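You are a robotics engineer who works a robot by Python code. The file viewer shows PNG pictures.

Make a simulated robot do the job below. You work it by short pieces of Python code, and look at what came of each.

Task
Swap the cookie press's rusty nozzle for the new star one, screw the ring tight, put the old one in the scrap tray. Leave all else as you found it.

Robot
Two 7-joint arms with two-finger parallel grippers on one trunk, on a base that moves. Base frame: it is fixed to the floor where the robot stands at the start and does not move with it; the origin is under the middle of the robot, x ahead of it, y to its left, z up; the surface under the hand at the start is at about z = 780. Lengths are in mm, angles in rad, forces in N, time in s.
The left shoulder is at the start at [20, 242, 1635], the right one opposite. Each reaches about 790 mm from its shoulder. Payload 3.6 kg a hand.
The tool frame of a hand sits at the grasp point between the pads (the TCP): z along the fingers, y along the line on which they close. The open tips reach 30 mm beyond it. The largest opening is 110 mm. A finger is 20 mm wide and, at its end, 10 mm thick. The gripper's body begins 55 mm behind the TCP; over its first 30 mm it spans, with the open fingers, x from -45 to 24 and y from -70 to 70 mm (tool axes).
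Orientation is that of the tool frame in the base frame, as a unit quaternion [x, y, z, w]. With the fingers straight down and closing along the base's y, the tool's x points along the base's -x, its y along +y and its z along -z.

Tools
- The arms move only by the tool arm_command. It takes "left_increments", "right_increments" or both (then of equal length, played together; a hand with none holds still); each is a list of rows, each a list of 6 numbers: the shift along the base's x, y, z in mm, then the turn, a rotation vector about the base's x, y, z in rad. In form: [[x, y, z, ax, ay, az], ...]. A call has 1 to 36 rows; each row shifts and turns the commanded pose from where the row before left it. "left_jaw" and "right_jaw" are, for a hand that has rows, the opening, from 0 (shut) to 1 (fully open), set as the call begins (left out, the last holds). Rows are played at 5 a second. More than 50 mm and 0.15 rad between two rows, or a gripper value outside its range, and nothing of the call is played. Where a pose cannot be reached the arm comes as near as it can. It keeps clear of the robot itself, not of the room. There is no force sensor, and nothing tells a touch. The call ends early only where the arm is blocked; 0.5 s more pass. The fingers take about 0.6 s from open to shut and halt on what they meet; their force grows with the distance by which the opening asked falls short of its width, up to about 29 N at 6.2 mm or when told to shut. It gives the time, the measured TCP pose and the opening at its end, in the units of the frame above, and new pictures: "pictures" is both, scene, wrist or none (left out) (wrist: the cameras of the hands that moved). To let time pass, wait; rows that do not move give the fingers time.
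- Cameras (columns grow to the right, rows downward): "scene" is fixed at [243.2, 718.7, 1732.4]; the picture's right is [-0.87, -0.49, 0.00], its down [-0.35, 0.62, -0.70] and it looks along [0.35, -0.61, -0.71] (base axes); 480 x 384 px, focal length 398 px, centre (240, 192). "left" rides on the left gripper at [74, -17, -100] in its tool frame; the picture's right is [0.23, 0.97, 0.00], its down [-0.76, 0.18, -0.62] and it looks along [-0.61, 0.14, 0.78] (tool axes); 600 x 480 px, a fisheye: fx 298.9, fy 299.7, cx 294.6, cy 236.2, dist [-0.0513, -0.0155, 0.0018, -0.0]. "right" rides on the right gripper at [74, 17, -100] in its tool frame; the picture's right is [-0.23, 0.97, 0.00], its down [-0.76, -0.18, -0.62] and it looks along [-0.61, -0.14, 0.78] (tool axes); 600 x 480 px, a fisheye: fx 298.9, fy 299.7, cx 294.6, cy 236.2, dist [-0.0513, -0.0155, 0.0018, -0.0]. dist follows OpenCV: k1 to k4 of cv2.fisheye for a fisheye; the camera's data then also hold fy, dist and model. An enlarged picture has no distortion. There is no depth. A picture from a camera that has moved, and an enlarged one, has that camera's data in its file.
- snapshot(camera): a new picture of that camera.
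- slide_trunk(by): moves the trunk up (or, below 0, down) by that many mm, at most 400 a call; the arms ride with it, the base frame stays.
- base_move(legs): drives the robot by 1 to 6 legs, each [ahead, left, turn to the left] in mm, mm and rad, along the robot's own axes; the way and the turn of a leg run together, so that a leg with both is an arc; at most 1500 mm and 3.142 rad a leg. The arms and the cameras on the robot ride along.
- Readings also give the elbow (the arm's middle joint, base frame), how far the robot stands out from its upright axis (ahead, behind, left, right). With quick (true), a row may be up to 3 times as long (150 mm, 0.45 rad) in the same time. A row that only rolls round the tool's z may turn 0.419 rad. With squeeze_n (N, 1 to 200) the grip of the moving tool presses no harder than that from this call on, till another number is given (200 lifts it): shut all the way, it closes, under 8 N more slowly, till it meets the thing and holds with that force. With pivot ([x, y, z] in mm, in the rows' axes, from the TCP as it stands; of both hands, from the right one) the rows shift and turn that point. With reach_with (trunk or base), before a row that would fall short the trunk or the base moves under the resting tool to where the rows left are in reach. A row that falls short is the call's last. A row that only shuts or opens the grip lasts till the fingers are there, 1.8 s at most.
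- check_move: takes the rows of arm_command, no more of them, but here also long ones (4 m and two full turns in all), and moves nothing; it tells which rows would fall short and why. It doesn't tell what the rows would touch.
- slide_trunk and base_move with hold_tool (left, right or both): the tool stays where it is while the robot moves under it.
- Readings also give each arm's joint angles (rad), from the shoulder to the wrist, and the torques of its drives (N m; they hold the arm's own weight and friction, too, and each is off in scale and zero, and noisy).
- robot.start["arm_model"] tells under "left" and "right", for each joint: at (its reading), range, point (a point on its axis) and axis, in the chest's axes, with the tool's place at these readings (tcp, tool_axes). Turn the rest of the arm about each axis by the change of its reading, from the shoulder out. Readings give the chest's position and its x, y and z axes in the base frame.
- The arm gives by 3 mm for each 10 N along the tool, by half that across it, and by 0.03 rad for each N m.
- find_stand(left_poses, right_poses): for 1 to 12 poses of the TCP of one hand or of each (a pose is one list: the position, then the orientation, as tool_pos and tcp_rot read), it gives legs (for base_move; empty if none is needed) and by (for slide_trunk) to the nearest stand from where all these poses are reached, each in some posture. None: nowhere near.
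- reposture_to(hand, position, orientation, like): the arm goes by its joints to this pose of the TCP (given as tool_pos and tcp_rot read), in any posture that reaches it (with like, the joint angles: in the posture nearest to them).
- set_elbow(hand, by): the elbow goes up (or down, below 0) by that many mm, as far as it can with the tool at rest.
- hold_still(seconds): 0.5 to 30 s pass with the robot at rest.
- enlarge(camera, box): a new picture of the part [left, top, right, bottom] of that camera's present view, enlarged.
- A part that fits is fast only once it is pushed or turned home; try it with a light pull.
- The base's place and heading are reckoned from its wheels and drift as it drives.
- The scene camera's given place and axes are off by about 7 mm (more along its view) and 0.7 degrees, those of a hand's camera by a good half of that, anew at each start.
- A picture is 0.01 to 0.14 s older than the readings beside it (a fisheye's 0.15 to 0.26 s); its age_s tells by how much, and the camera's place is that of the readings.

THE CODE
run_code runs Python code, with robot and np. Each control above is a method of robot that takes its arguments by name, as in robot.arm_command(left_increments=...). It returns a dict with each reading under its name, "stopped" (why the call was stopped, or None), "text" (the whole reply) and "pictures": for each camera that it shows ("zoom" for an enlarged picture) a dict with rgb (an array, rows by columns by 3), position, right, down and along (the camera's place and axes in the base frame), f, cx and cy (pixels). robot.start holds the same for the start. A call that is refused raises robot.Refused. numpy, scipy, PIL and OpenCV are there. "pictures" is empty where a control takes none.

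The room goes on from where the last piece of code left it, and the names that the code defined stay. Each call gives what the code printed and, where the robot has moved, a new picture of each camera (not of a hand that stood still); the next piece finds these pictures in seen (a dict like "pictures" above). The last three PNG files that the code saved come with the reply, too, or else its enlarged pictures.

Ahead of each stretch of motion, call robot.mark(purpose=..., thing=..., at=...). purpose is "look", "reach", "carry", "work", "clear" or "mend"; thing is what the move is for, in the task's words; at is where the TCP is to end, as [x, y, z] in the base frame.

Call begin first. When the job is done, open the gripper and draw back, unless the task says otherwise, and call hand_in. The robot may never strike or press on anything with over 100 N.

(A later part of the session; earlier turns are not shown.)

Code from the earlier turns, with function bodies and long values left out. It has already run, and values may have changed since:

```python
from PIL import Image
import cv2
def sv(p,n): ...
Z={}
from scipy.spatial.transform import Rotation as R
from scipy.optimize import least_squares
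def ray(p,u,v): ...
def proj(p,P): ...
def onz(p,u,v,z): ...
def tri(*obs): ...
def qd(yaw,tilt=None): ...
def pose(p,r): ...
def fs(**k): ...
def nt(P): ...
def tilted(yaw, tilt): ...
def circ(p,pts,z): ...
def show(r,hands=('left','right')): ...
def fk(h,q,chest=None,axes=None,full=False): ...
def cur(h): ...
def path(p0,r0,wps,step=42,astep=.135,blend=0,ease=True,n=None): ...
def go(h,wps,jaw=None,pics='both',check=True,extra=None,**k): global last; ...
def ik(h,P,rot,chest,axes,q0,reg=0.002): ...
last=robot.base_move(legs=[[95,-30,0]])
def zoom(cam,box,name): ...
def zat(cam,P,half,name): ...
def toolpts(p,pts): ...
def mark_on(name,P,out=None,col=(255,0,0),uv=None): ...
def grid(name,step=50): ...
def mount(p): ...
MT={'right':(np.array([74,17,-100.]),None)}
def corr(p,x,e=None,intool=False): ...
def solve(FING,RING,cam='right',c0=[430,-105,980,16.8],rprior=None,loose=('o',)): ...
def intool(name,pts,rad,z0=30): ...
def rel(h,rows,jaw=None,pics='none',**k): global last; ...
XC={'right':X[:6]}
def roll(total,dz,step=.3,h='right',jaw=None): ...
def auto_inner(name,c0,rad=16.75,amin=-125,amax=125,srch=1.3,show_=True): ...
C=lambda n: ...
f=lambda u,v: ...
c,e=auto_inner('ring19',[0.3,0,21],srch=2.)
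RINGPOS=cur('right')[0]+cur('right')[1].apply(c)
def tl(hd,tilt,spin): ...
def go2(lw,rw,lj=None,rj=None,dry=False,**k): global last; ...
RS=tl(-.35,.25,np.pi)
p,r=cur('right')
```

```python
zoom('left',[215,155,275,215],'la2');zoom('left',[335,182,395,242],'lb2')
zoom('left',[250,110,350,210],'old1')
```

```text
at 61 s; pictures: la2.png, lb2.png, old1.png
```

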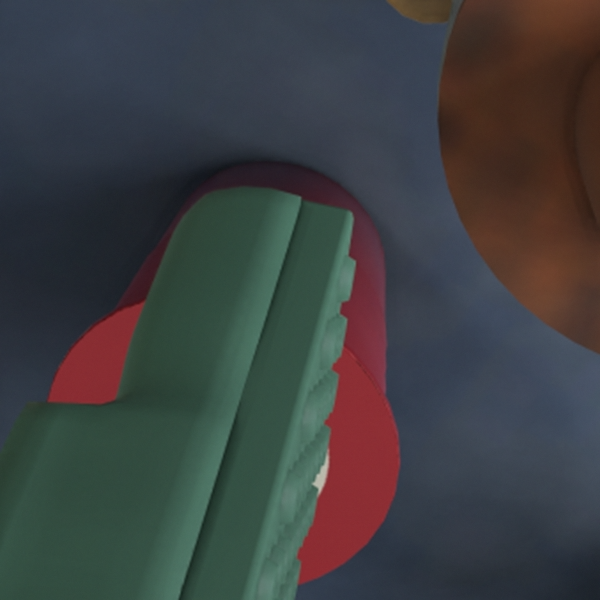

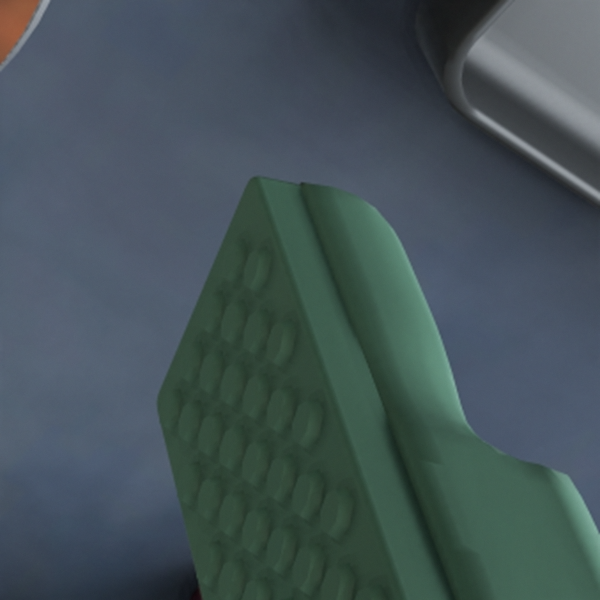

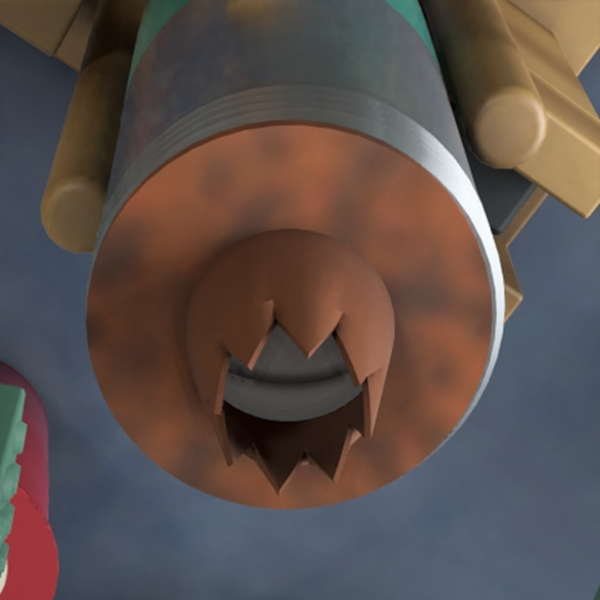

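```python
zoom('right',[250,98,342,190],'star2')
```

```text
at 61 s; pictures: star2.png
```

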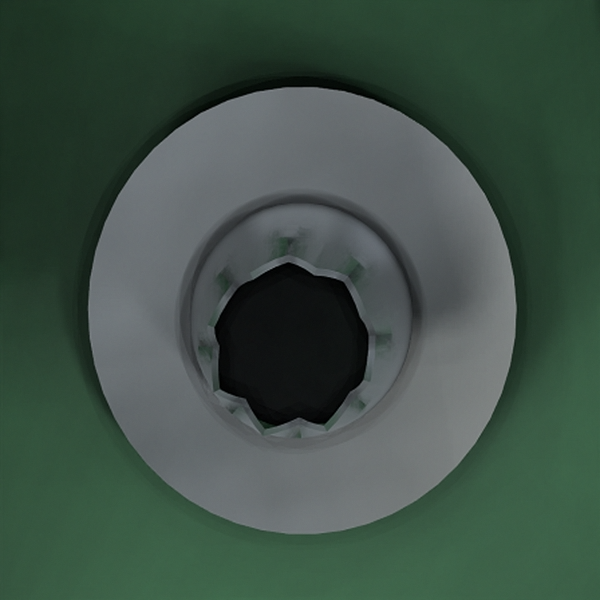

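```python
ms=[mount(Z[n]) for n in('la1','la2')]
MT['left']=(np.array([74,-17,-100.]),R.concatenate([m[1] for m in ms]).mean());print([m[0] for m in ms])
FL=[('la1',10,-1,384,183),('la1',-10,-1,380,448),('lb1',10,1,240,154),('lb1',-10,1,120,374),('la2',10,-1,354,211),('lb2',10,1,253,175),('lb2',-10,1,155,402)]
OLD=[(87,310),(100,250),(140,190),(200,147),(250,129),(295,124),(350,133),(410,163),(460,215),(487,275),(492,325),(478,390),(440,447),(370,493),(290,509),(210,496),(140,450),(100,385)]
def f(x,v=False):
    res=[x[:3]/3.,x[3:6]/.006]
    for n,sx,sy,u,w in FL:
        p=corr(Z[n],x,intool=True);o,d=ray(p,u,w);P=np.array([np.sign(sx)*9.9,sy*(Z[n]['gap']/2+.45),30.1]);e=(P-o)-d*((P-o)@d);res.append(e/.25)
        if v:print(n,e)
    return np.concatenate(res)
s=least_squares(f,np.zeros(6),x_scale='jac');f(s.x,True);XC['left']=s.x;print(s.x[:3],s.x[3:]*1000)
def fitz(name,pts,rad,z0):
    p=C(name)
    def f(x):
        P=np.array([onz(p,u,v,x[2]) for u,v in pts]); return np.hypot(*(P[:,:2]-x[:2]).T)-rad
    s=least_squares(f,[*onz(p,*np.mean(pts,0),z0)[:2],z0]); return s.x,np.abs(s.fun).max()
print('old at z986',circ(C('old1'),OLD,986))
ST=[(88,312),(102,230),(150,152),(220,103),(305,87),(390,106),(460,160),(503,232),(516,310),(500,397),(455,467),(385,518),(303,534),(215,513),(145,463),(103,392)]
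for z in (786,788,790): print('star',z,circ(C('star2'),ST,z))
for rad in (23,23.5,24): print(rad,fitz('old1',OLD,rad,986),fitz('star2',ST,rad,788))
p=C('old1');print('cone base',circ(p,[(188,310),(205,265),(245,236),(295,229),(345,243),(382,280),(394,325)],986))
TO=[(218,414),(229,465),(279,493),(334,482),(369,436),(358,386),(309,358),(251,370)]
for z in (1006,1008,1010,1012):print(z,circ(p,TO,z))
```

```text
[array([  72.57,  -16.15, -100.17]), array([  74.34,  -16.84, -101.75])]
la1 [ 0.14 -0.09  0.05]
la1 [-0.19 -0.04 -0.14]
lb1 [ 0.13  0.19 -0.04]
lb1 [-0.03  0.   -0.02]
la2 [0.13 0.37 0.09]
lb2 [ 0.08 -0.25  0.14]
lb2 [-0.23 -0.22 -0.07]
[ 3.23 -4.56 -0.59] [ 2.7  -1.08  3.46]
old at z986 (array([ 432.68, -105.09,   23.83]), np.float64(0.22009029562316584))
star 786 (array([ 661.48, -517.34,   24.57]), np.float64(0.156172410254932))
star 788 (array([ 661.63, -517.54,   24.33]), np.float64(0.1546306309761185))
star 790 (array([ 661.79, -517.74,   24.08]), np.float64(0.15308885169109487))
23 (array([ 429.96, -105.84,  992.23]), np.float64(0.2119524998647826)) (array([ 662.49, -518.64,  798.94]), np.float64(0.14634928293347116))
23.5 (array([ 431.59, -105.39,  988.49]), np.float64(0.21656016329627192)) (array([ 662.17, -518.22,  794.82]), np.float64(0.14953078838489375))
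24 (array([ 433.22, -104.94,  984.75]), np.float64(0.22116782620115671)) (array([ 661.85, -517.81,  790.69]), np.float64(0.15271229389619734))
cone base (array([ 432.32, -105.23,   12.24]), np.float64(0.2386207195359713))
1006 (array([ 434.5 , -104.52,    8.28]), np.float64(0.13987671639495858))
1008 (array([ 433.49, -104.79,    8.17]), np.float64(0.13810967205072266))
1010 (array([ 432.49, -105.07,    8.07]), np.float64(0.13634262770800198))
1012 (array([ 431.48, -105.35,    7.97]), np.float64(0.134575583384283))
at 61 s; pictures: none, as the robot has not moved
```

```python
zt=RS.apply([0,0,1]); G=np.array([661.8,-517.8,796.5])-30*zt; print(G)
go2([([432.9,-105.0,1020.5],qd(0))],[(G+[0,0,12],RS),(G,RS)],lj=0.42,rj=0.42,step=18)
zoom('left',[230,120,360,250],'old2')
zoom('right',[225,110,365,250],'star3')
```

```text
[ 654.83 -515.25  825.57]
4 every row is in reach
stopped None t 62.8
left [ 431.  -103.9 1020.8] q [0.0, 1.0, -0.001, 0.001] gap 46.4 
  j [1.44, 0.005, -1.477, 1.775, 2.082, -2.103, 2.466] 
  tq [20.05, -1.71, 8.88, 2.84, 0.1, 0.05, 0.17] elbow [454.2, 184.8, 1177.0]
right [ 654.8 -515.9  825.4] q [0.976, -0.175, 0.124, 0.024] gap 46.2 
  j [0.89, 0.759, -0.848, 0.895, 1.335, -1.297, -2.4] 
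  tq [13.41, 6.93, 4.78, 2.96, -0.17, 0.14, 0.0] elbow [332.1, -470.2, 1091.4]
chest [128.8, -28.9, 1248.7] [0.9952, -0.0009, -0.098] travel [-362.0, 401.0] base [96.9, -33.9, -0.002]
at 63 s; pictures: scene, right, left, old2.png, star3.png
```

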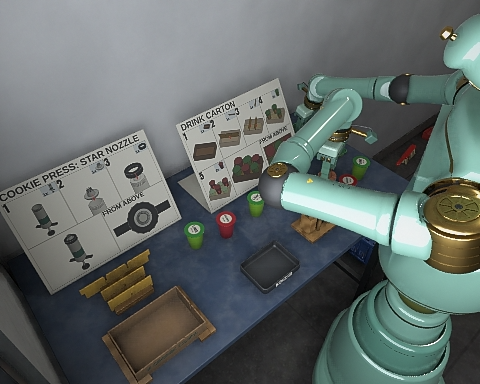

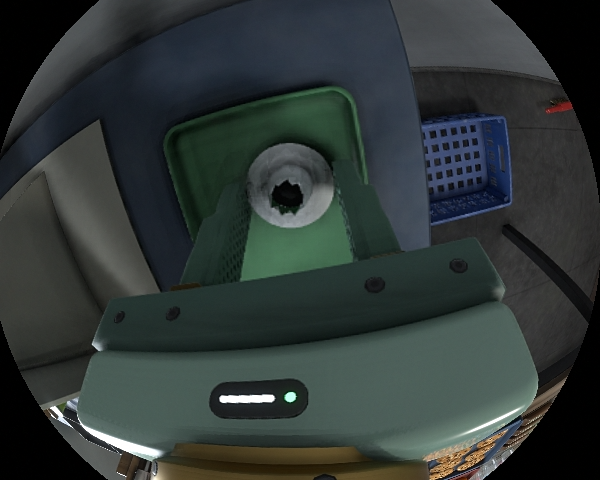

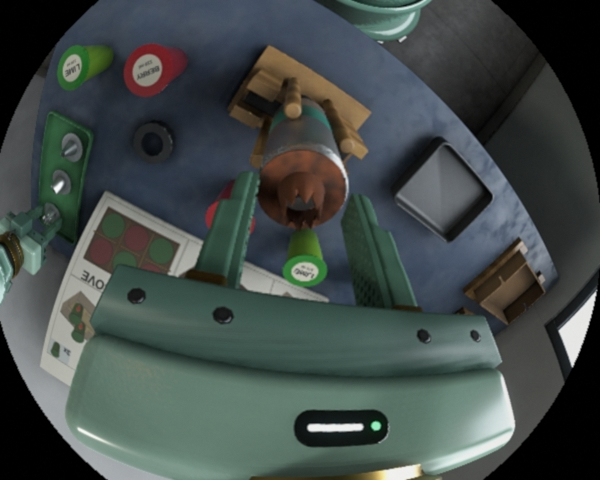

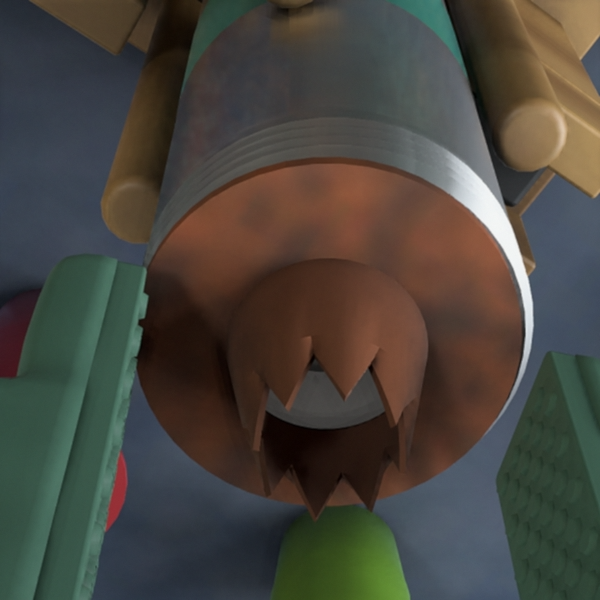

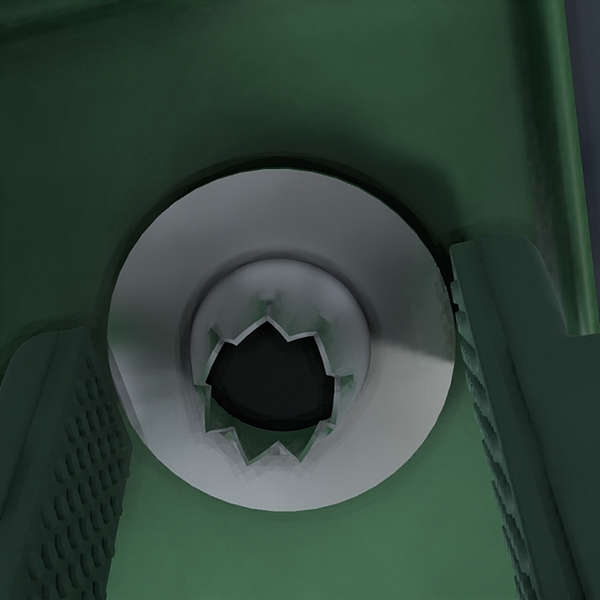

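```python
O2=[(140,345),(152,260),(185,212),(240,177),(290,164),(335,162),(390,171),(450,203),(500,255),(524,325),(517,380),(485,435),(420,485),(260,497),(195,463),(155,415)]
S3=[(107,335),(118,278),(160,215),(215,180),(275,168),(340,178),(400,213),(442,270),(455,340),(443,402),(405,462),(345,502),(280,511),(215,497),(160,459),(120,400)]
for n,pts,z in (('old2',O2,985),('star3',S3,790)):
    c,e=fitz(n,pts,24,z);t,r=Z[n]['tool'];print(n,c,e,'in tool',r.inv().apply(c-t),'tip centre - flange',t+r.apply([0,0,30])-c)
```

```text
old2 [ 430.56 -104.55  984.65] 0.9523090070152875 in tool [ 0.52 -0.58 36.15] tip centre - flange [0.5  0.59 6.15]
star3 [ 661.14 -517.44  789.76] 0.29414351476866685 in tool [-2.66 -0.88 36.13] tip centre - flange [ 0.68 -1.17  6.6 ]
at 63 s; pictures: none, as the robot has not moved
```

```python
last=robot.arm_command(left_increments=[[-.3,-.4,-1.5,0,0,0],[0]*6,[0]*6,[0]*6],right_increments=[[-.4,.8,-1.5,0,0,0],[0]*6,[0]*6,[0]*6],left_jaw=0,right_jaw=0,squeeze_n=15);show(last)
zoom('left',[230,120,360,250],'old3')
zoom('right',[225,110,365,250],'star4')
```

```text
stopped None t 64.3
left [ 430.  -102.9 1020.5] q [0.0, 1.0, -0.001, 0.0] gap 22.3 
  j [1.44, 0.005, -1.48, 1.777, 2.079, -2.098, 2.464] 
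  tq [19.22, -1.49, 8.19, 2.45, 0.18, -0.03, 0.17] elbow [454.1, 183.9, 1174.5]
right [ 653.8 -513.8  824.7] q [0.977, -0.175, 0.123, 0.024] gap 21.7 
  j [0.89, 0.756, -0.848, 0.892, 1.332, -1.295, -2.398] 
  tq [13.49, 6.24, 4.91, 2.01, -0.12, 0.14, -0.05] elbow [332.1, -470.2, 1091.4]
chest [129.0, -29.0, 1248.6] [0.9952, -0.0009, -0.0982] travel [-362.0, 401.0] base [96.8, -33.9, -0.002]
at 64 s; pictures: scene, right, left, old3.png, star4.png
```

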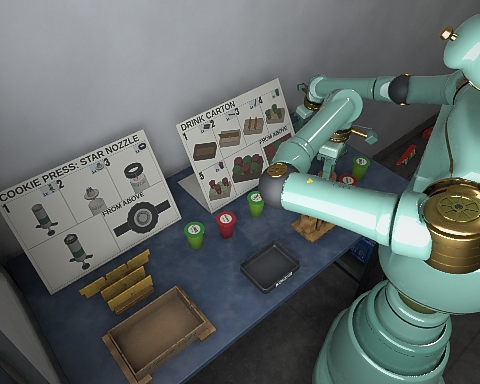

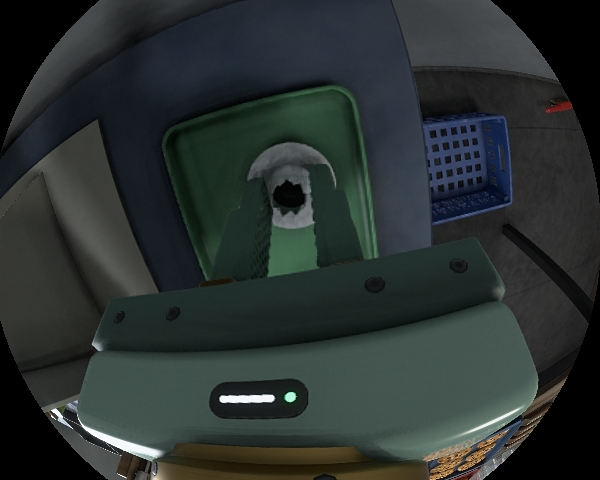

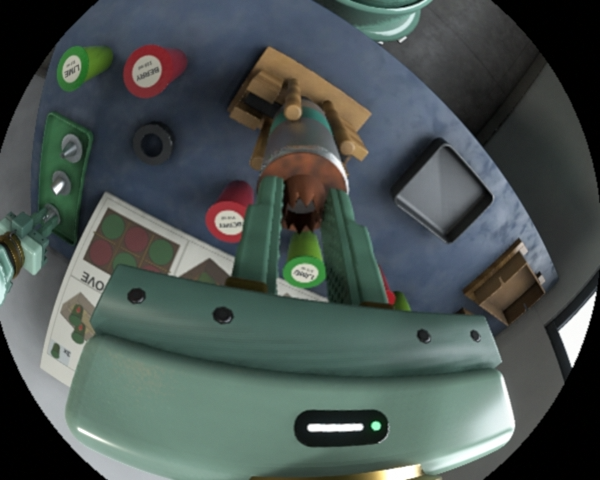

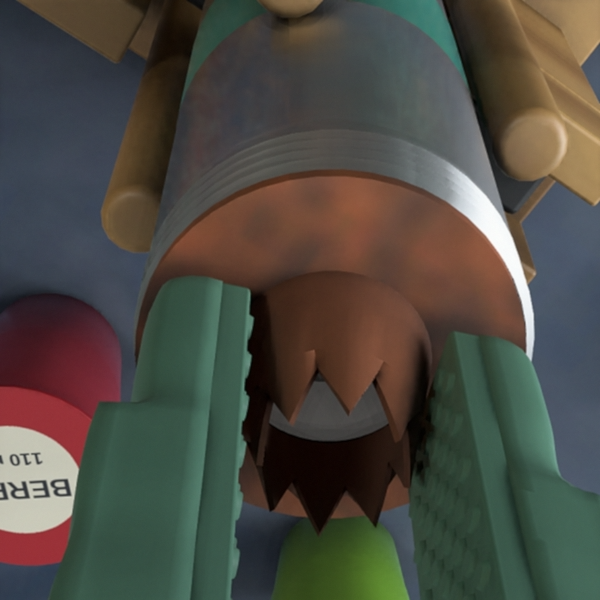

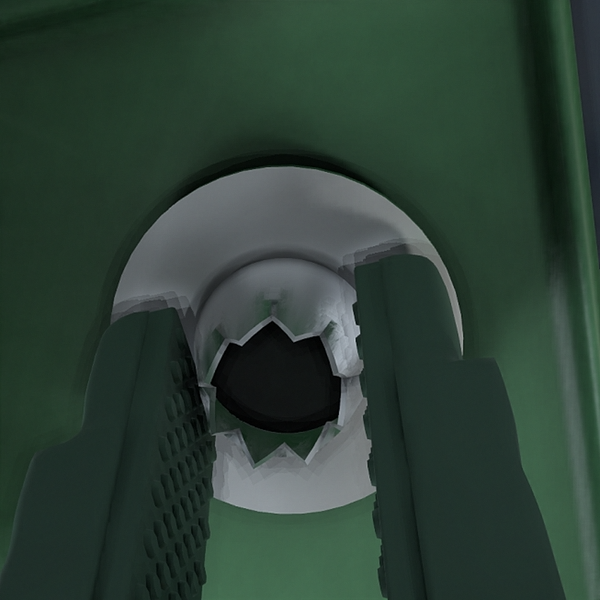

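```python
robot.mark(purpose='carry',thing='rusty nozzle and new star nozzle',at=[431,-103,1050])
last=robot.arm_command(left_increments=[[0,0,z,0,0,0] for z in (3,6,10,10)],right_increments=[[-z*.2,0,z,0,0,0] for z in (5,14,20,16)]);show(last)
zoom('left',[230,100,380,250],'old4')
zoom('right',[225,110,365,250],'star5')
```

```text
stopped None t 65.6
left [ 430.6 -104.  1049.8] q [0.0, 1.0, -0.001, 0.0] gap 22.3 
  j [1.527, 0.003, -1.466, 1.785, 2.171, -2.1, 2.485] 
  tq [19.19, -1.08, 9.23, 1.51, 0.08, -0.02, 0.06] elbow [457.7, 183.7, 1204.8]
right [ 641.9 -516.2  880.4] q [0.976, -0.175, 0.125, 0.025] gap 21.6 
  j [0.881, 0.894, -0.826, 1.15, 1.417, -1.459, -2.238] 
  tq [13.74, 6.63, 6.16, 2.38, -0.03, 0.18, -0.12] elbow [309.6, -497.9, 1112.6]
chest [129.0, -29.0, 1248.6] [0.9952, -0.0009, -0.0981] travel [-362.0, 401.0] base [96.9, -33.9, -0.002]
at 66 s; pictures: scene, right, left, old4.png, star5.png
```

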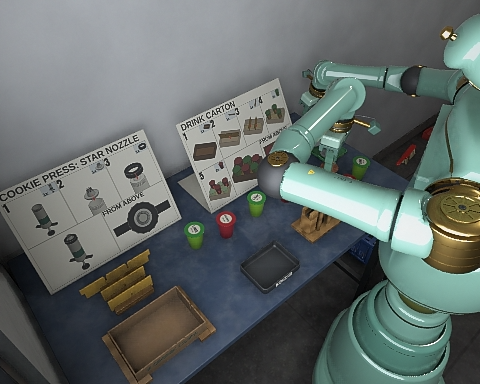

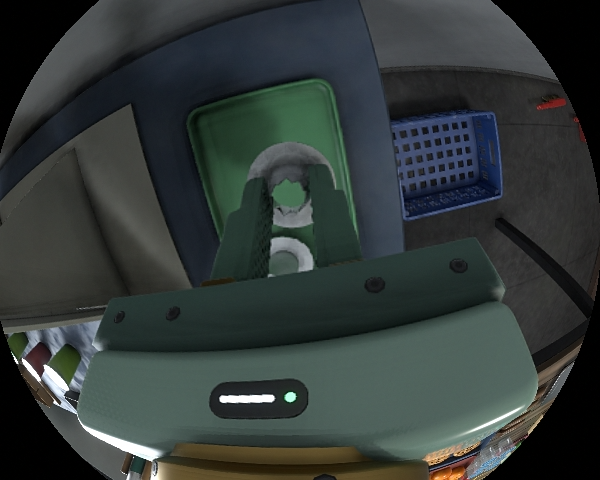

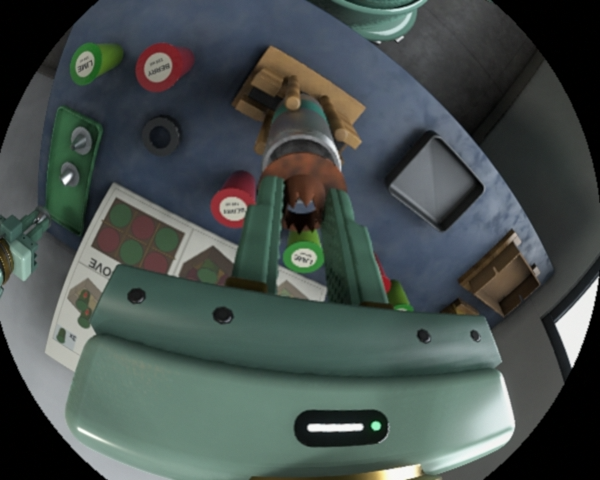

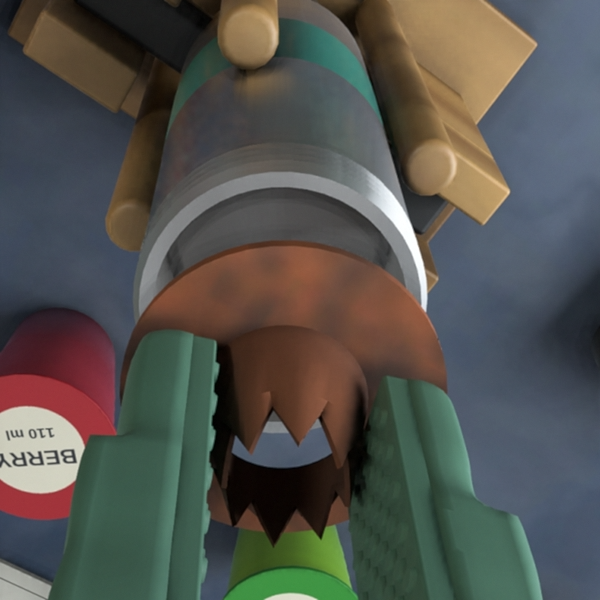

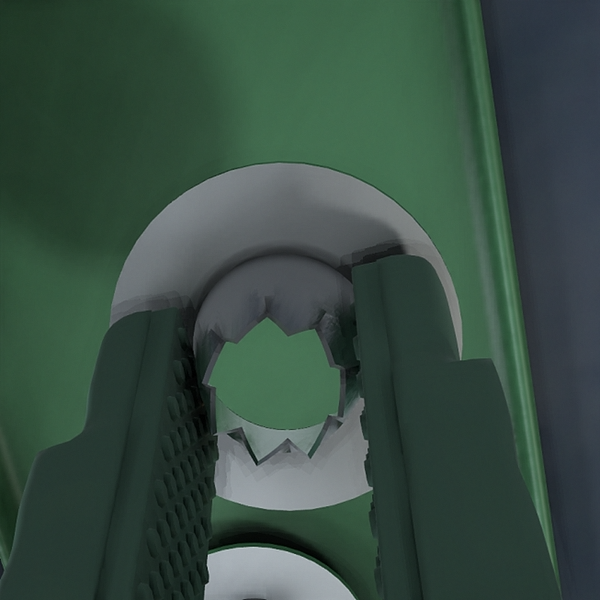

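```python
BAR=np.array([430.8,-103.0,984.0])
H=BAR+[0,0,1.5+6+30]-30*zt; print(H)
robot.mark(purpose='carry',thing='new star nozzle',at=list(map(float,H-[0,0,30])))
go2([([445,-10,1055],qd(0)),([490,125,960],qd(-.15)),([490,125,900],qd(-.2))],
    [([560,-440,990],RS),([455,-220,1058],RS),(H,RS)],blend=.6)
zoom('right',[215,100,375,260],'star6')
zoom('scene',[305,150,350,195],'sn0')
```

```text
[ 423.83 -100.45 1050.57]
14 every row is in reach
stopped None t 68.8
left [491.  125.5 899.7] q [0.101, 0.995, -0.001, 0.0] gap 22.3 
  j [0.967, 0.663, -1.237, 1.948, 1.691, -2.009, 1.639] 
  tq [18.31, 0.41, 7.25, 4.74, 0.12, -0.11, 0.14] elbow [356.7, 381.8, 1085.6]
right [ 422.8 -101.4 1048.8] q [0.977, -0.173, 0.12, 0.021] gap 21.5 
  j [1.499, 0.396, -1.475, 2.304, 2.147, -2.342, -0.068] 
  tq [11.43, 0.34, 6.53, 0.46, -0.23, -0.12, -0.09] elbow [444.1, -366.2, 1201.5]
chest [128.8, -28.7, 1249.0] [0.9952, -0.001, -0.0978] travel [-362.0, 401.0] base [96.8, -34.0, -0.002]
at 69 s; pictures: scene, right, left, star6.png, sn0.png
```

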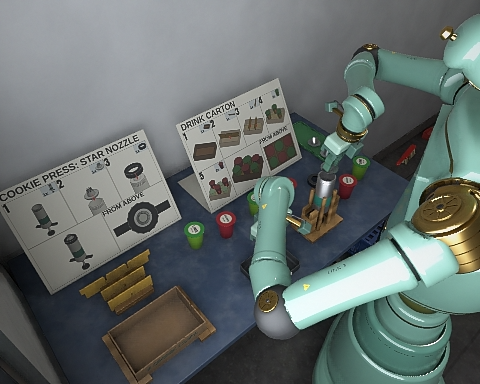

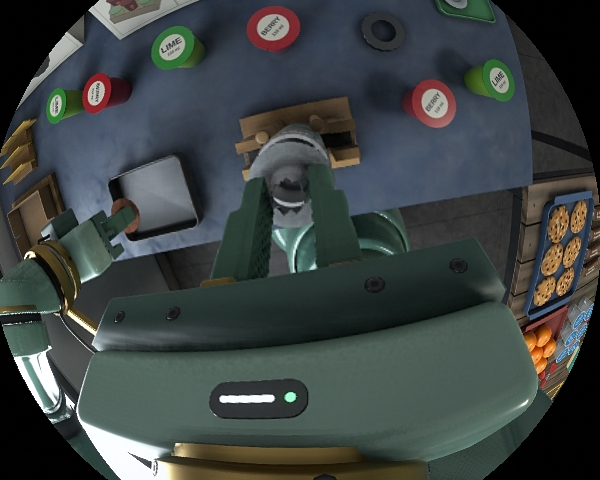

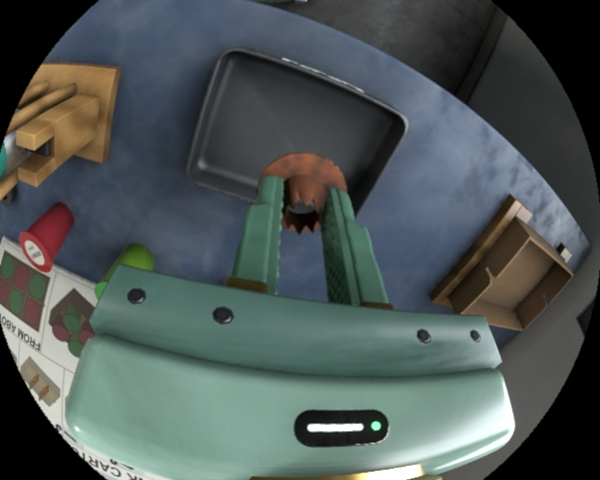

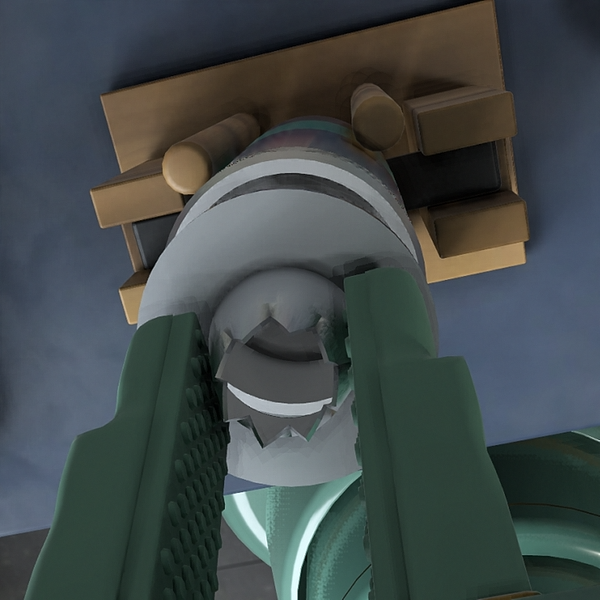

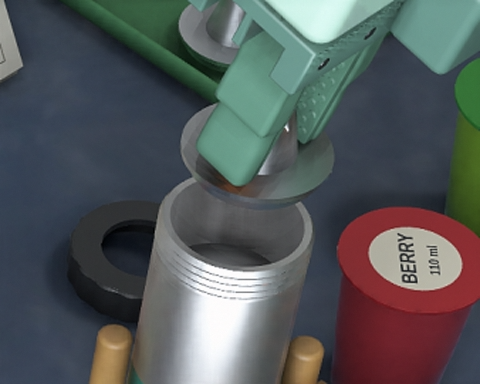

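```python
zoom('right',[240,128,340,228],'star7');grid('star7')
```

```text
at 69 s; pictures: star7.png, star7g.png
```

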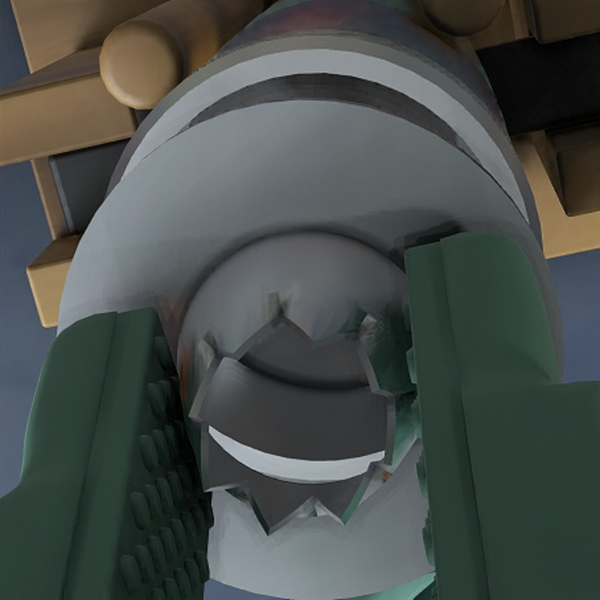

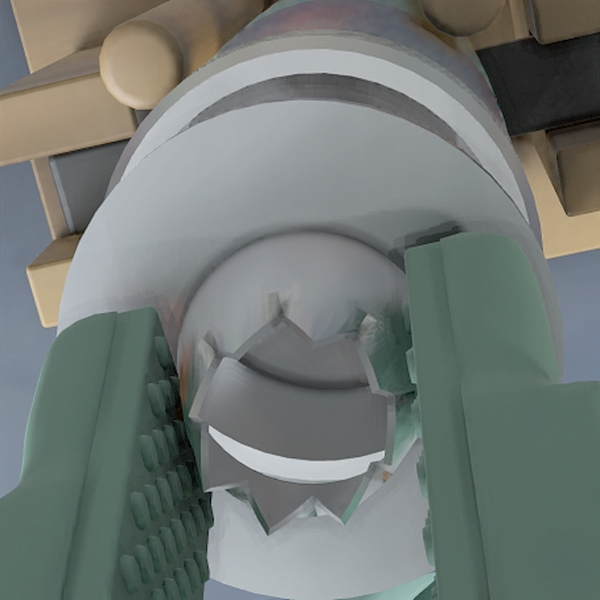

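```python
BO=[(122,176),(150,127),(200,83),(260,56),(320,49),(390,62),(450,96),(495,143),(522,200),(222,450),(262,474),(320,483),(365,474)]
BI=[(192,120),(230,92),(280,75),(320,73),(380,83),(430,109),(470,150),(212,428),(260,451),(320,461),(380,453)]
FLG=[(58,330),(70,265),(100,207),(150,153),(220,113),(300,99),(380,110),(450,144),(505,192),(545,260),(562,330),(210,580),(260,595),(400,587),(432,573)]
p=C('star7')
bo=circ(p,BO,984);bi=circ(p,BI,984);print(bo,bi)
fl,e=fitz('star7',FLG,24,1013);print(fl,e)
TS=[(192,418),(205,492),(268,535),(345,524),(395,468),(376,392),(315,340),(236,360)]
for z in (20,23,26): print(z,circ(p,TS,fl[2]+z))
TS3=[(194,382),(205,432),(248,465),(301,464),(337,427),(330,375),(288,338),(228,338)]
c3,_=fitz('star3',S3,24,790)
for z in (20,23,26): print('in tray',z,circ(C('star3'),TS3,c3[2]+z)[0]-[*c3[:2],0])
# outer ring of the barrel as seen by the left camera
print(circ(C('old4'),[(134,300),(145,250),(185,205),(240,177),(285,171),(340,183),(390,215),(418,260),(428,305)],983.5),circ(C('old4'),[(158,275),(180,230),(225,198),(280,187),(335,198),(380,228),(402,270)],983.5))
```

```text
(array([ 431.07, -104.03,   23.78]), np.float64(0.5966523958048633)) (array([ 431.02, -104.  ,   21.46]), np.float64(0.14594292960552835))
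[ 429.21 -103.67 1015.34] 0.1988134441065199
20 (array([ 428.46, -102.82,    8.59]), np.float64(0.3567890693636464))
23 (array([ 429.16, -103.51,    8.4 ]), np.float64(0.34879971116561137))
26 (array([ 429.86, -104.2 ,    8.21]), np.float64(0.3408103529076172))
in tray 20 [-0.74  1.34  8.83]
in tray 23 [-0.07  0.65  8.64]
in tray 26 [ 0.6  -0.04  8.45]
(array([ 433.15, -103.62,   25.13]), np.float64(0.2818959228886726)) (array([ 431.99, -103.89,   21.61]), np.float64(0.22536409765057996))
at 69 s; pictures: none, as the robot has not moved
```

```python
rel('right',[[1.2,-.2,-7,0,0,0],[.6,-.1,-9,0,0,0],[0,0,-4,0,0,0]])
zoom('right',[240,128,340,228],'star8');grid('star8')
zoom('scene',[308,158,344,194],'sn1')
```

```text
stopped None t 69.6
right [ 425.9 -100.8 1030.5] q [0.977, -0.173, 0.12, 0.021] gap 21.5 
  j [1.438, 0.401, -1.491, 2.292, 2.072, -2.342, -0.094] 
  tq [12.23, 0.23, 6.25, 0.98, -0.19, -0.2, -0.08] elbow [438.9, -367.0, 1181.2]
chest [128.8, -28.6, 1249.0] [0.9952, -0.0009, -0.0978] travel [-362.0, 401.0] base [96.9, -33.9, -0.002]
at 70 s; pictures: scene, right, star8.png, star8g.png, sn1.png
```

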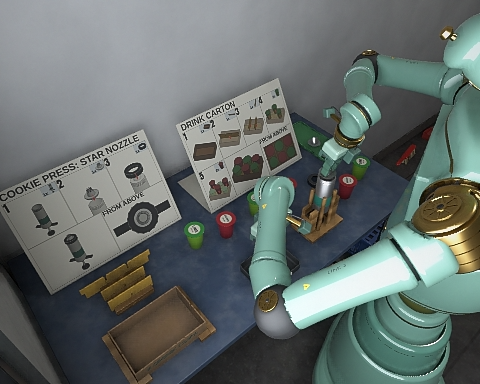

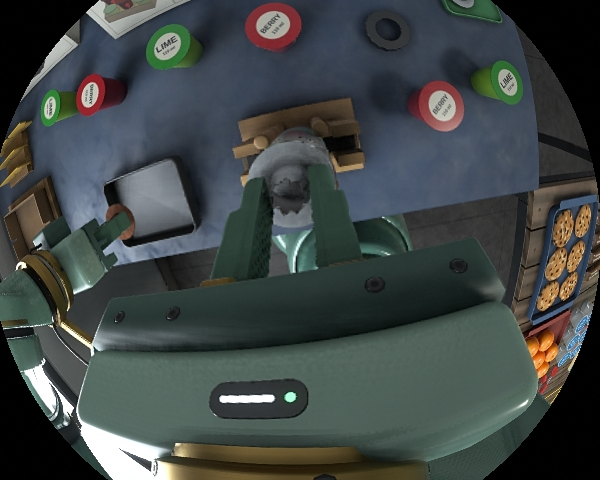

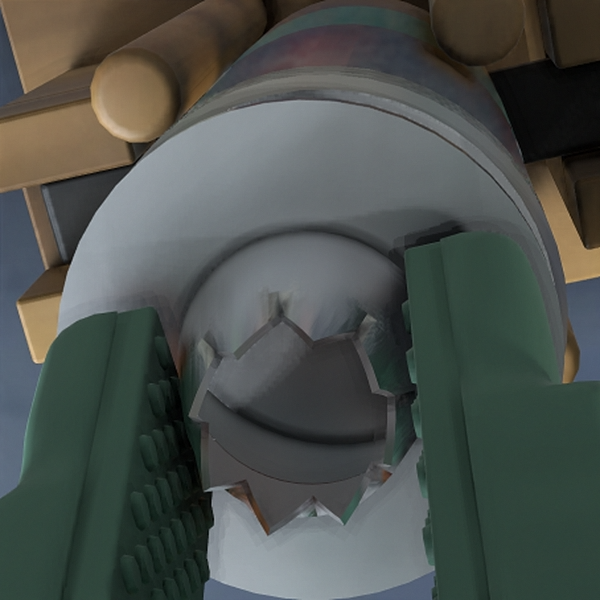

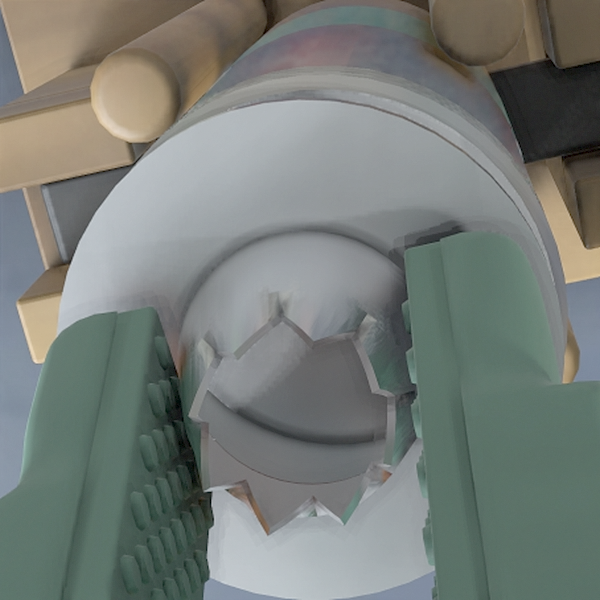

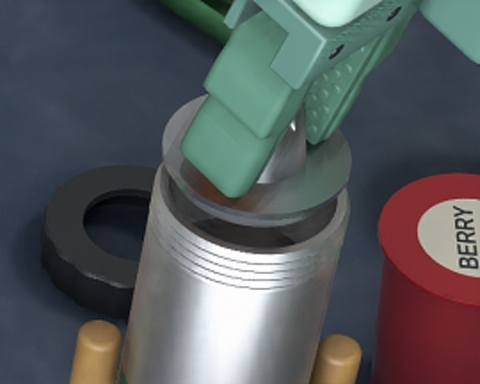

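```python
p7=C('star7')
# same camera attitude assumed; solve for the shift of the camera
def match(n0,n1,uvs,h=22,s=45):
    g0=cv2.cvtColor(Z[n0]['rgb'],cv2.COLOR_RGB2GRAY);g1=cv2.cvtColor(Z[n1]['rgb'],cv2.COLOR_RGB2GRAY);out=[]
    g0=cv2.copyMakeBorder(g0,100,100,100,100,cv2.BORDER_REPLICATE);g1=cv2.copyMakeBorder(g1,100,100,100,100,cv2.BORDER_REPLICATE)
    for u,v in uvs:
        u+=100;v+=100
        m=cv2.matchTemplate(g1[v-h-s:v+h+s,u-h-s:u+h+s],g0[v-h:v+h,u-h:u+h],cv2.TM_CCOEFF_NORMED);_,mx,_,l=cv2.minMaxLoc(m);out.append((u-100+l[0]-s,v-100+l[1]-s,round(mx,2)))
    return out
print(match('star7','star8',[(27,267),(48,157),(487,44),(565,214)],h=12))
F7=[((140,64),929),((27,267),882),((48,157),866),((487,44),866),((565,214),882)]
F8=[(135,95),(17,302),(41,184),(490,71),(584,248)]
P=np.array([onz(p7,*uv,z) for uv,z in F7])
def f(d):
    q=dict(p7,position=p7['position']+d); return np.r_[(proj(q,P)-F8).ravel()/1.5,(d[2]+19)/1.]
s=least_squares(f,[2,0,-19]);print(s.x,s.fun)
print('flange now',fl+s.x,'barrel',bi[0])
q=dict(p7,position=p7['position']+s.x)
for z in (984,979,974): print(z,circ(q,[(190,108),(245,81),(320,68),(400,81),(470,115),(520,170)],z))
print('rim outer',circ(q,[(250,100),(320,91),(390,100),(450,127),(500,168),(535,225),(556,280)],984))
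```

```text
[(17, 301, 0.98), (41, 185, 0.97), (501, 67, 0.97), (584, 247, 0.99)]
[  2.76  -0.22 -15.71] [-1.16  0.82 -0.49  0.04 -1.64  1.29  5.74 -1.6  -2.22 -0.38  3.29]
flange now [ 431.96 -103.89  999.63] barrel [ 431.02 -104.     21.46]
984 (array([ 432.15, -104.95,   24.47]), np.float64(0.16378112696281377))
979 (array([ 431.26, -104.1 ,   25.19]), np.float64(0.16860954944321804))
974 (array([ 430.36, -103.25,   25.91]), np.float64(0.17343796074282025))
rim outer (array([ 430.69, -103.73,   24.32]), np.float64(0.1640549799290767))
at 70 s; pictures: none, as the robot has not moved
```

```python
F7=[((140,64),929),((27,267),882),((48,157),866),((565,214),882)]
F8=[(135,95),(17,301.5),(41,184.5),(584,247.5)]
P=np.array([onz(p7,*uv,z) for uv,z in F7])
s=least_squares(f,[2,0,-19]);print(s.x,s.fun)
print('flange now',fl+s.x,'barrel',bi[0])
q=dict(p7,position=p7['position']+s.x)
print('rim outer',circ(q,[(250,100),(320,91),(390,100),(450,127),(500,168),(535,225),(556,280)],984))
a=np.linspace(0,2*np.pi,60)
im=np.ascontiguousarray(np.clip((Z['star8']['rgb']/255.)**.6*255,0,255).astype(np.uint8))
for rad,z,col in ((23.9,984,(255,0,0)),(21.46,984,(0,0,255))):
    for u,v in proj(q,np.c_[bi[0][0]+rad*np.cos(a),bi[0][1]+rad*np.sin(a),z+0*a]): cv2.circle(im,(int(u*8),int(v*8)),9,col,-1,cv2.LINE_AA,3)
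Image.fromarray(im).save('ov.png')
```

```text
[  2.69   0.47 -17.57] [ 0.11 -0.34 -0.03  0.4  -1.09  0.47  0.91 -0.27  1.43]
flange now [ 431.9  -103.2   997.77] barrel [ 431.02 -104.     21.46]
rim outer (array([ 430.97, -103.37,   24.05]), np.float64(0.16225967974571276))
at 70 s; pictures: ov.png
```

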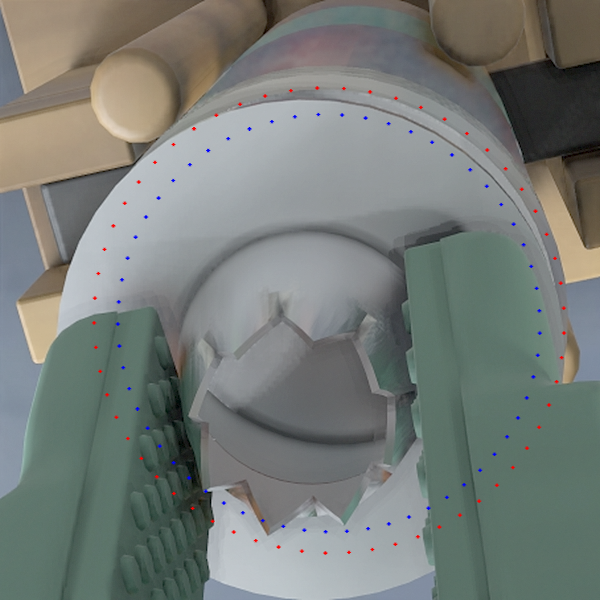

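```python
rel('right',[[-.8,-.5,-3,0,0,0],[-.1,0,-4,0,0,0],[0,0,-3.5,0,0,0],[0,0,-2.5,0,0,0]])
zoom('right',[240,128,340,228],'star9');grid('star9')
zoom('scene',[308,158,344,194],'sn2')
```

```text
stopped None t 70.7
right [ 426.2  -99.9 1017.8] q [0.977, -0.173, 0.121, 0.021] gap 21.5 
  j [1.403, 0.401, -1.503, 2.285, 2.025, -2.34, -0.105] 
  tq [11.05, -0.6, 5.17, 0.33, -0.07, 0.02, -0.04] elbow [434.7, -367.1, 1173.6]
chest [127.8, -28.5, 1248.9] [0.9953, -0.001, -0.0972] travel [-362.0, 401.0] base [96.8, -34.0, -0.002]
at 71 s; pictures: scene, right, star9.png, star9g.png, sn2.png
```

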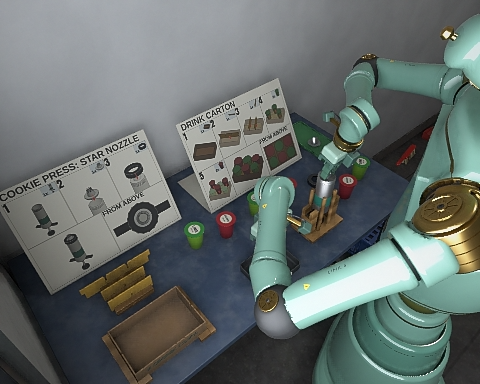

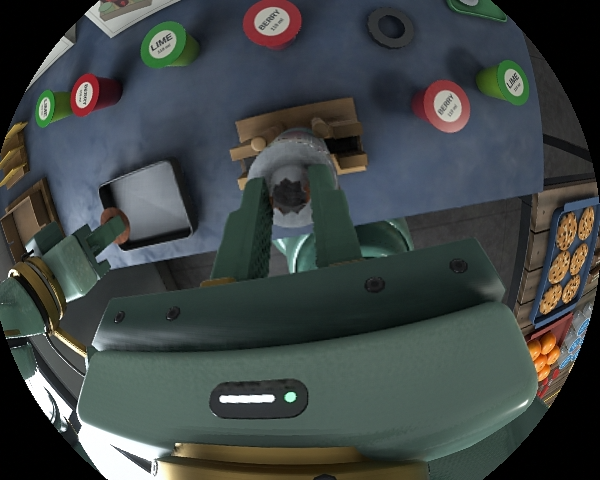

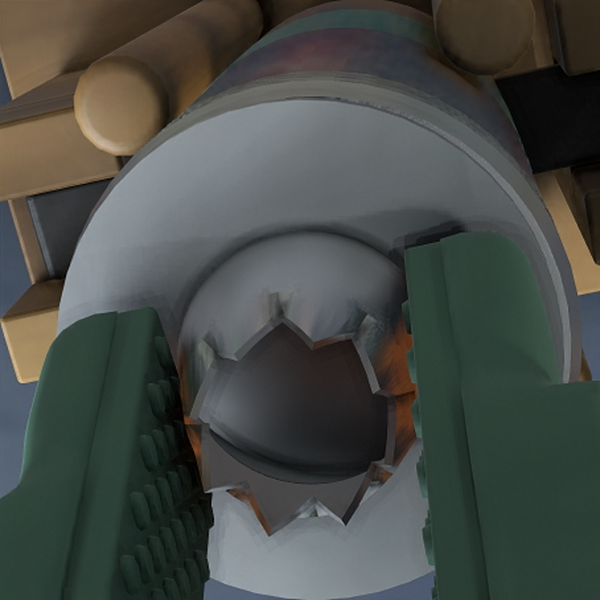

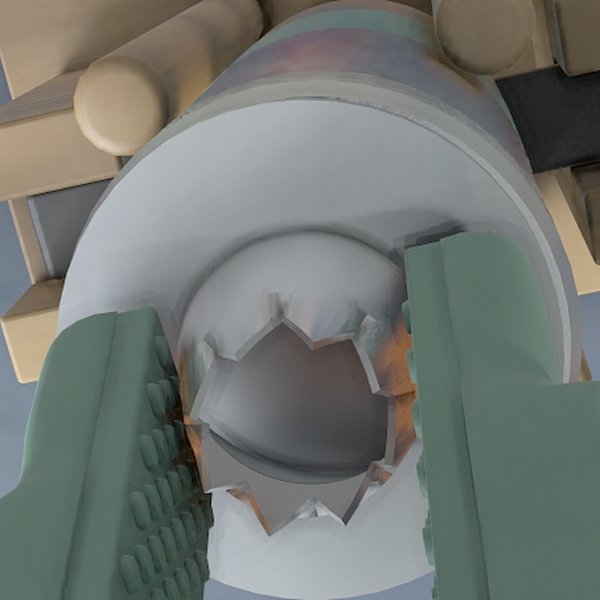

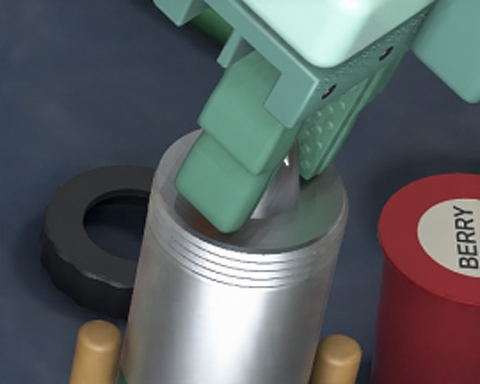

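```python
rel('right',[[0,0,-1.2,0,0,0]])
robot.mark(purpose='clear',thing='new star nozzle',at=[424,-101,1062])
rel('right',[[0]*6,[0]*6],jaw=0.66,squeeze_n=200)
zoom('right',[225,110,365,250],'star10');grid('star10')
zoom('scene',[308,158,344,194],'sn3')
```

```text
stopped None t 71.1
right [ 426.1  -99.9 1017.8] q [0.977, -0.173, 0.121, 0.021] gap 21.5 
  j [1.403, 0.401, -1.503, 2.285, 2.023, -2.34, -0.105] 
  tq [9.52, -0.54, 3.87, -0.07, -0.14, 0.14, 0.01] elbow [434.7, -367.1, 1173.6]
chest [127.6, -28.6, 1249.0] [0.9953, -0.001, -0.097] travel [-362.0, 401.0] base [96.8, -34.0, -0.002]
stopped None t 72.2
right [ 427.1  -99.9 1015.3] q [0.977, -0.172, 0.123, 0.022] gap 72.1 
  j [1.395, 0.401, -1.506, 2.283, 2.011, -2.34, -0.108] 
  tq [11.35, 0.27, 6.7, 0.71, -0.22, -0.17, -0.08] elbow [434.5, -366.5, 1169.7]
chest [128.2, -29.2, 1249.9] [0.9952, -0.0009, -0.0979] travel [-362.0, 401.0] base [96.9, -33.9, -0.002]
at 72 s; pictures: scene, right, star10.png, star10g.png, sn3.png
```

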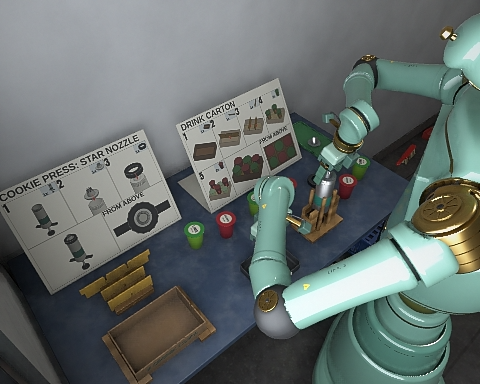

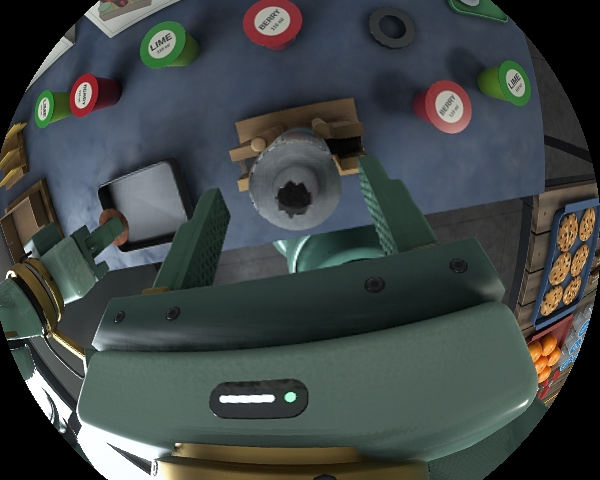

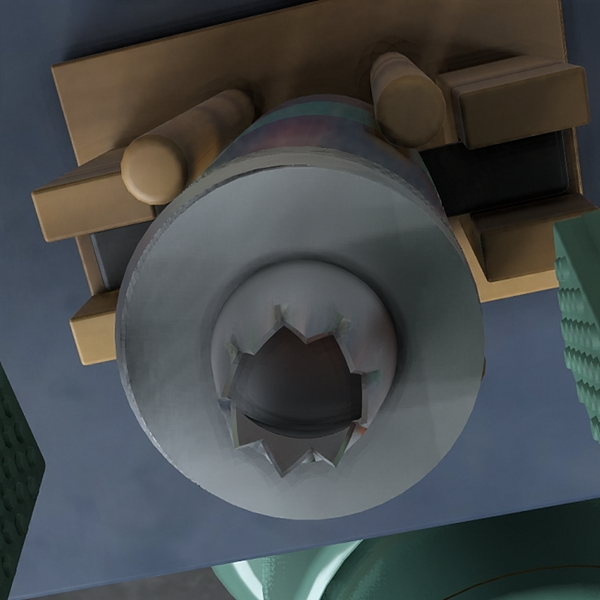

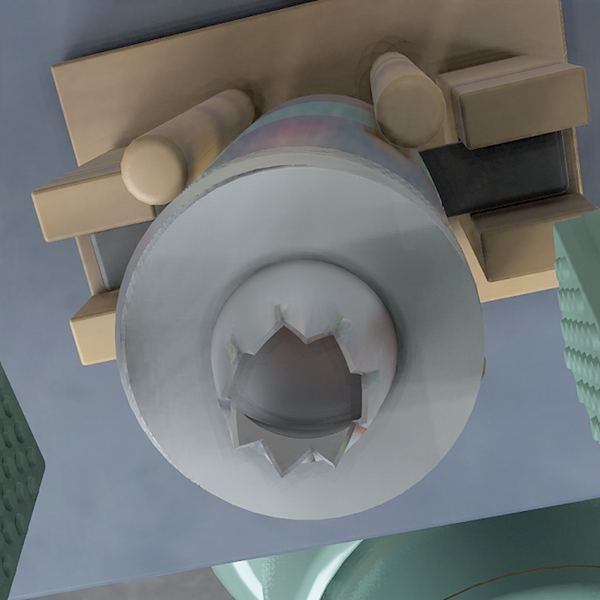

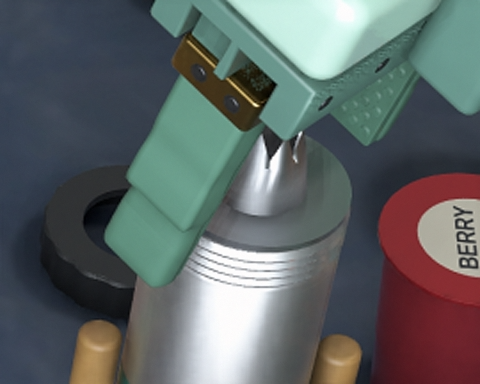

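```python
p,r=cur('right')
robot.mark(purpose='reach',thing="cookie press's ring",at=[505,-277,814])
go('right',[(p+[0,0,22],r),(p+[0,0,48],r),([480,-220,1045],tl(0,.08,3.3)),([505,-276.5,930],qd(3.6)),([505,-276.5,838],qd(3.6))],pics='none',step=42,blend=.5)
zoom('right',[220,110,370,260],'ring20')
t,r=cur('right');c0=r.inv().apply(RINGPOS-t);c,e=auto_inner('ring20',c0,srch=4.);c,e=auto_inner('ring20',c,srch=1.5);print(c0,c,e)
zoom('scene',[308,158,344,194],'sn4')
```

```text
stopped None t 75.6
right [ 505.6 -276.2  837.8] q [0.974, 0.227, -0.001, -0.001] gap 72.1 
  j [0.454, 0.6, -0.614, 1.803, 1.44, -2.145, -2.213] 
  tq [10.37, 3.14, 4.77, 4.54, 0.08, -0.02, -0.03] elbow [264.4, -431.1, 1005.1]
chest [128.9, -29.7, 1248.7] [0.9952, -0.0009, -0.0982] travel [-362.0, 401.0] base [96.8, -33.9, -0.002]
[-0.46  0.4  43.41] [-1.18  0.68 45.01] 0.12359636441330402
at 76 s; pictures: scene, right, ring20.png, ring20m.png, sn4.png
```

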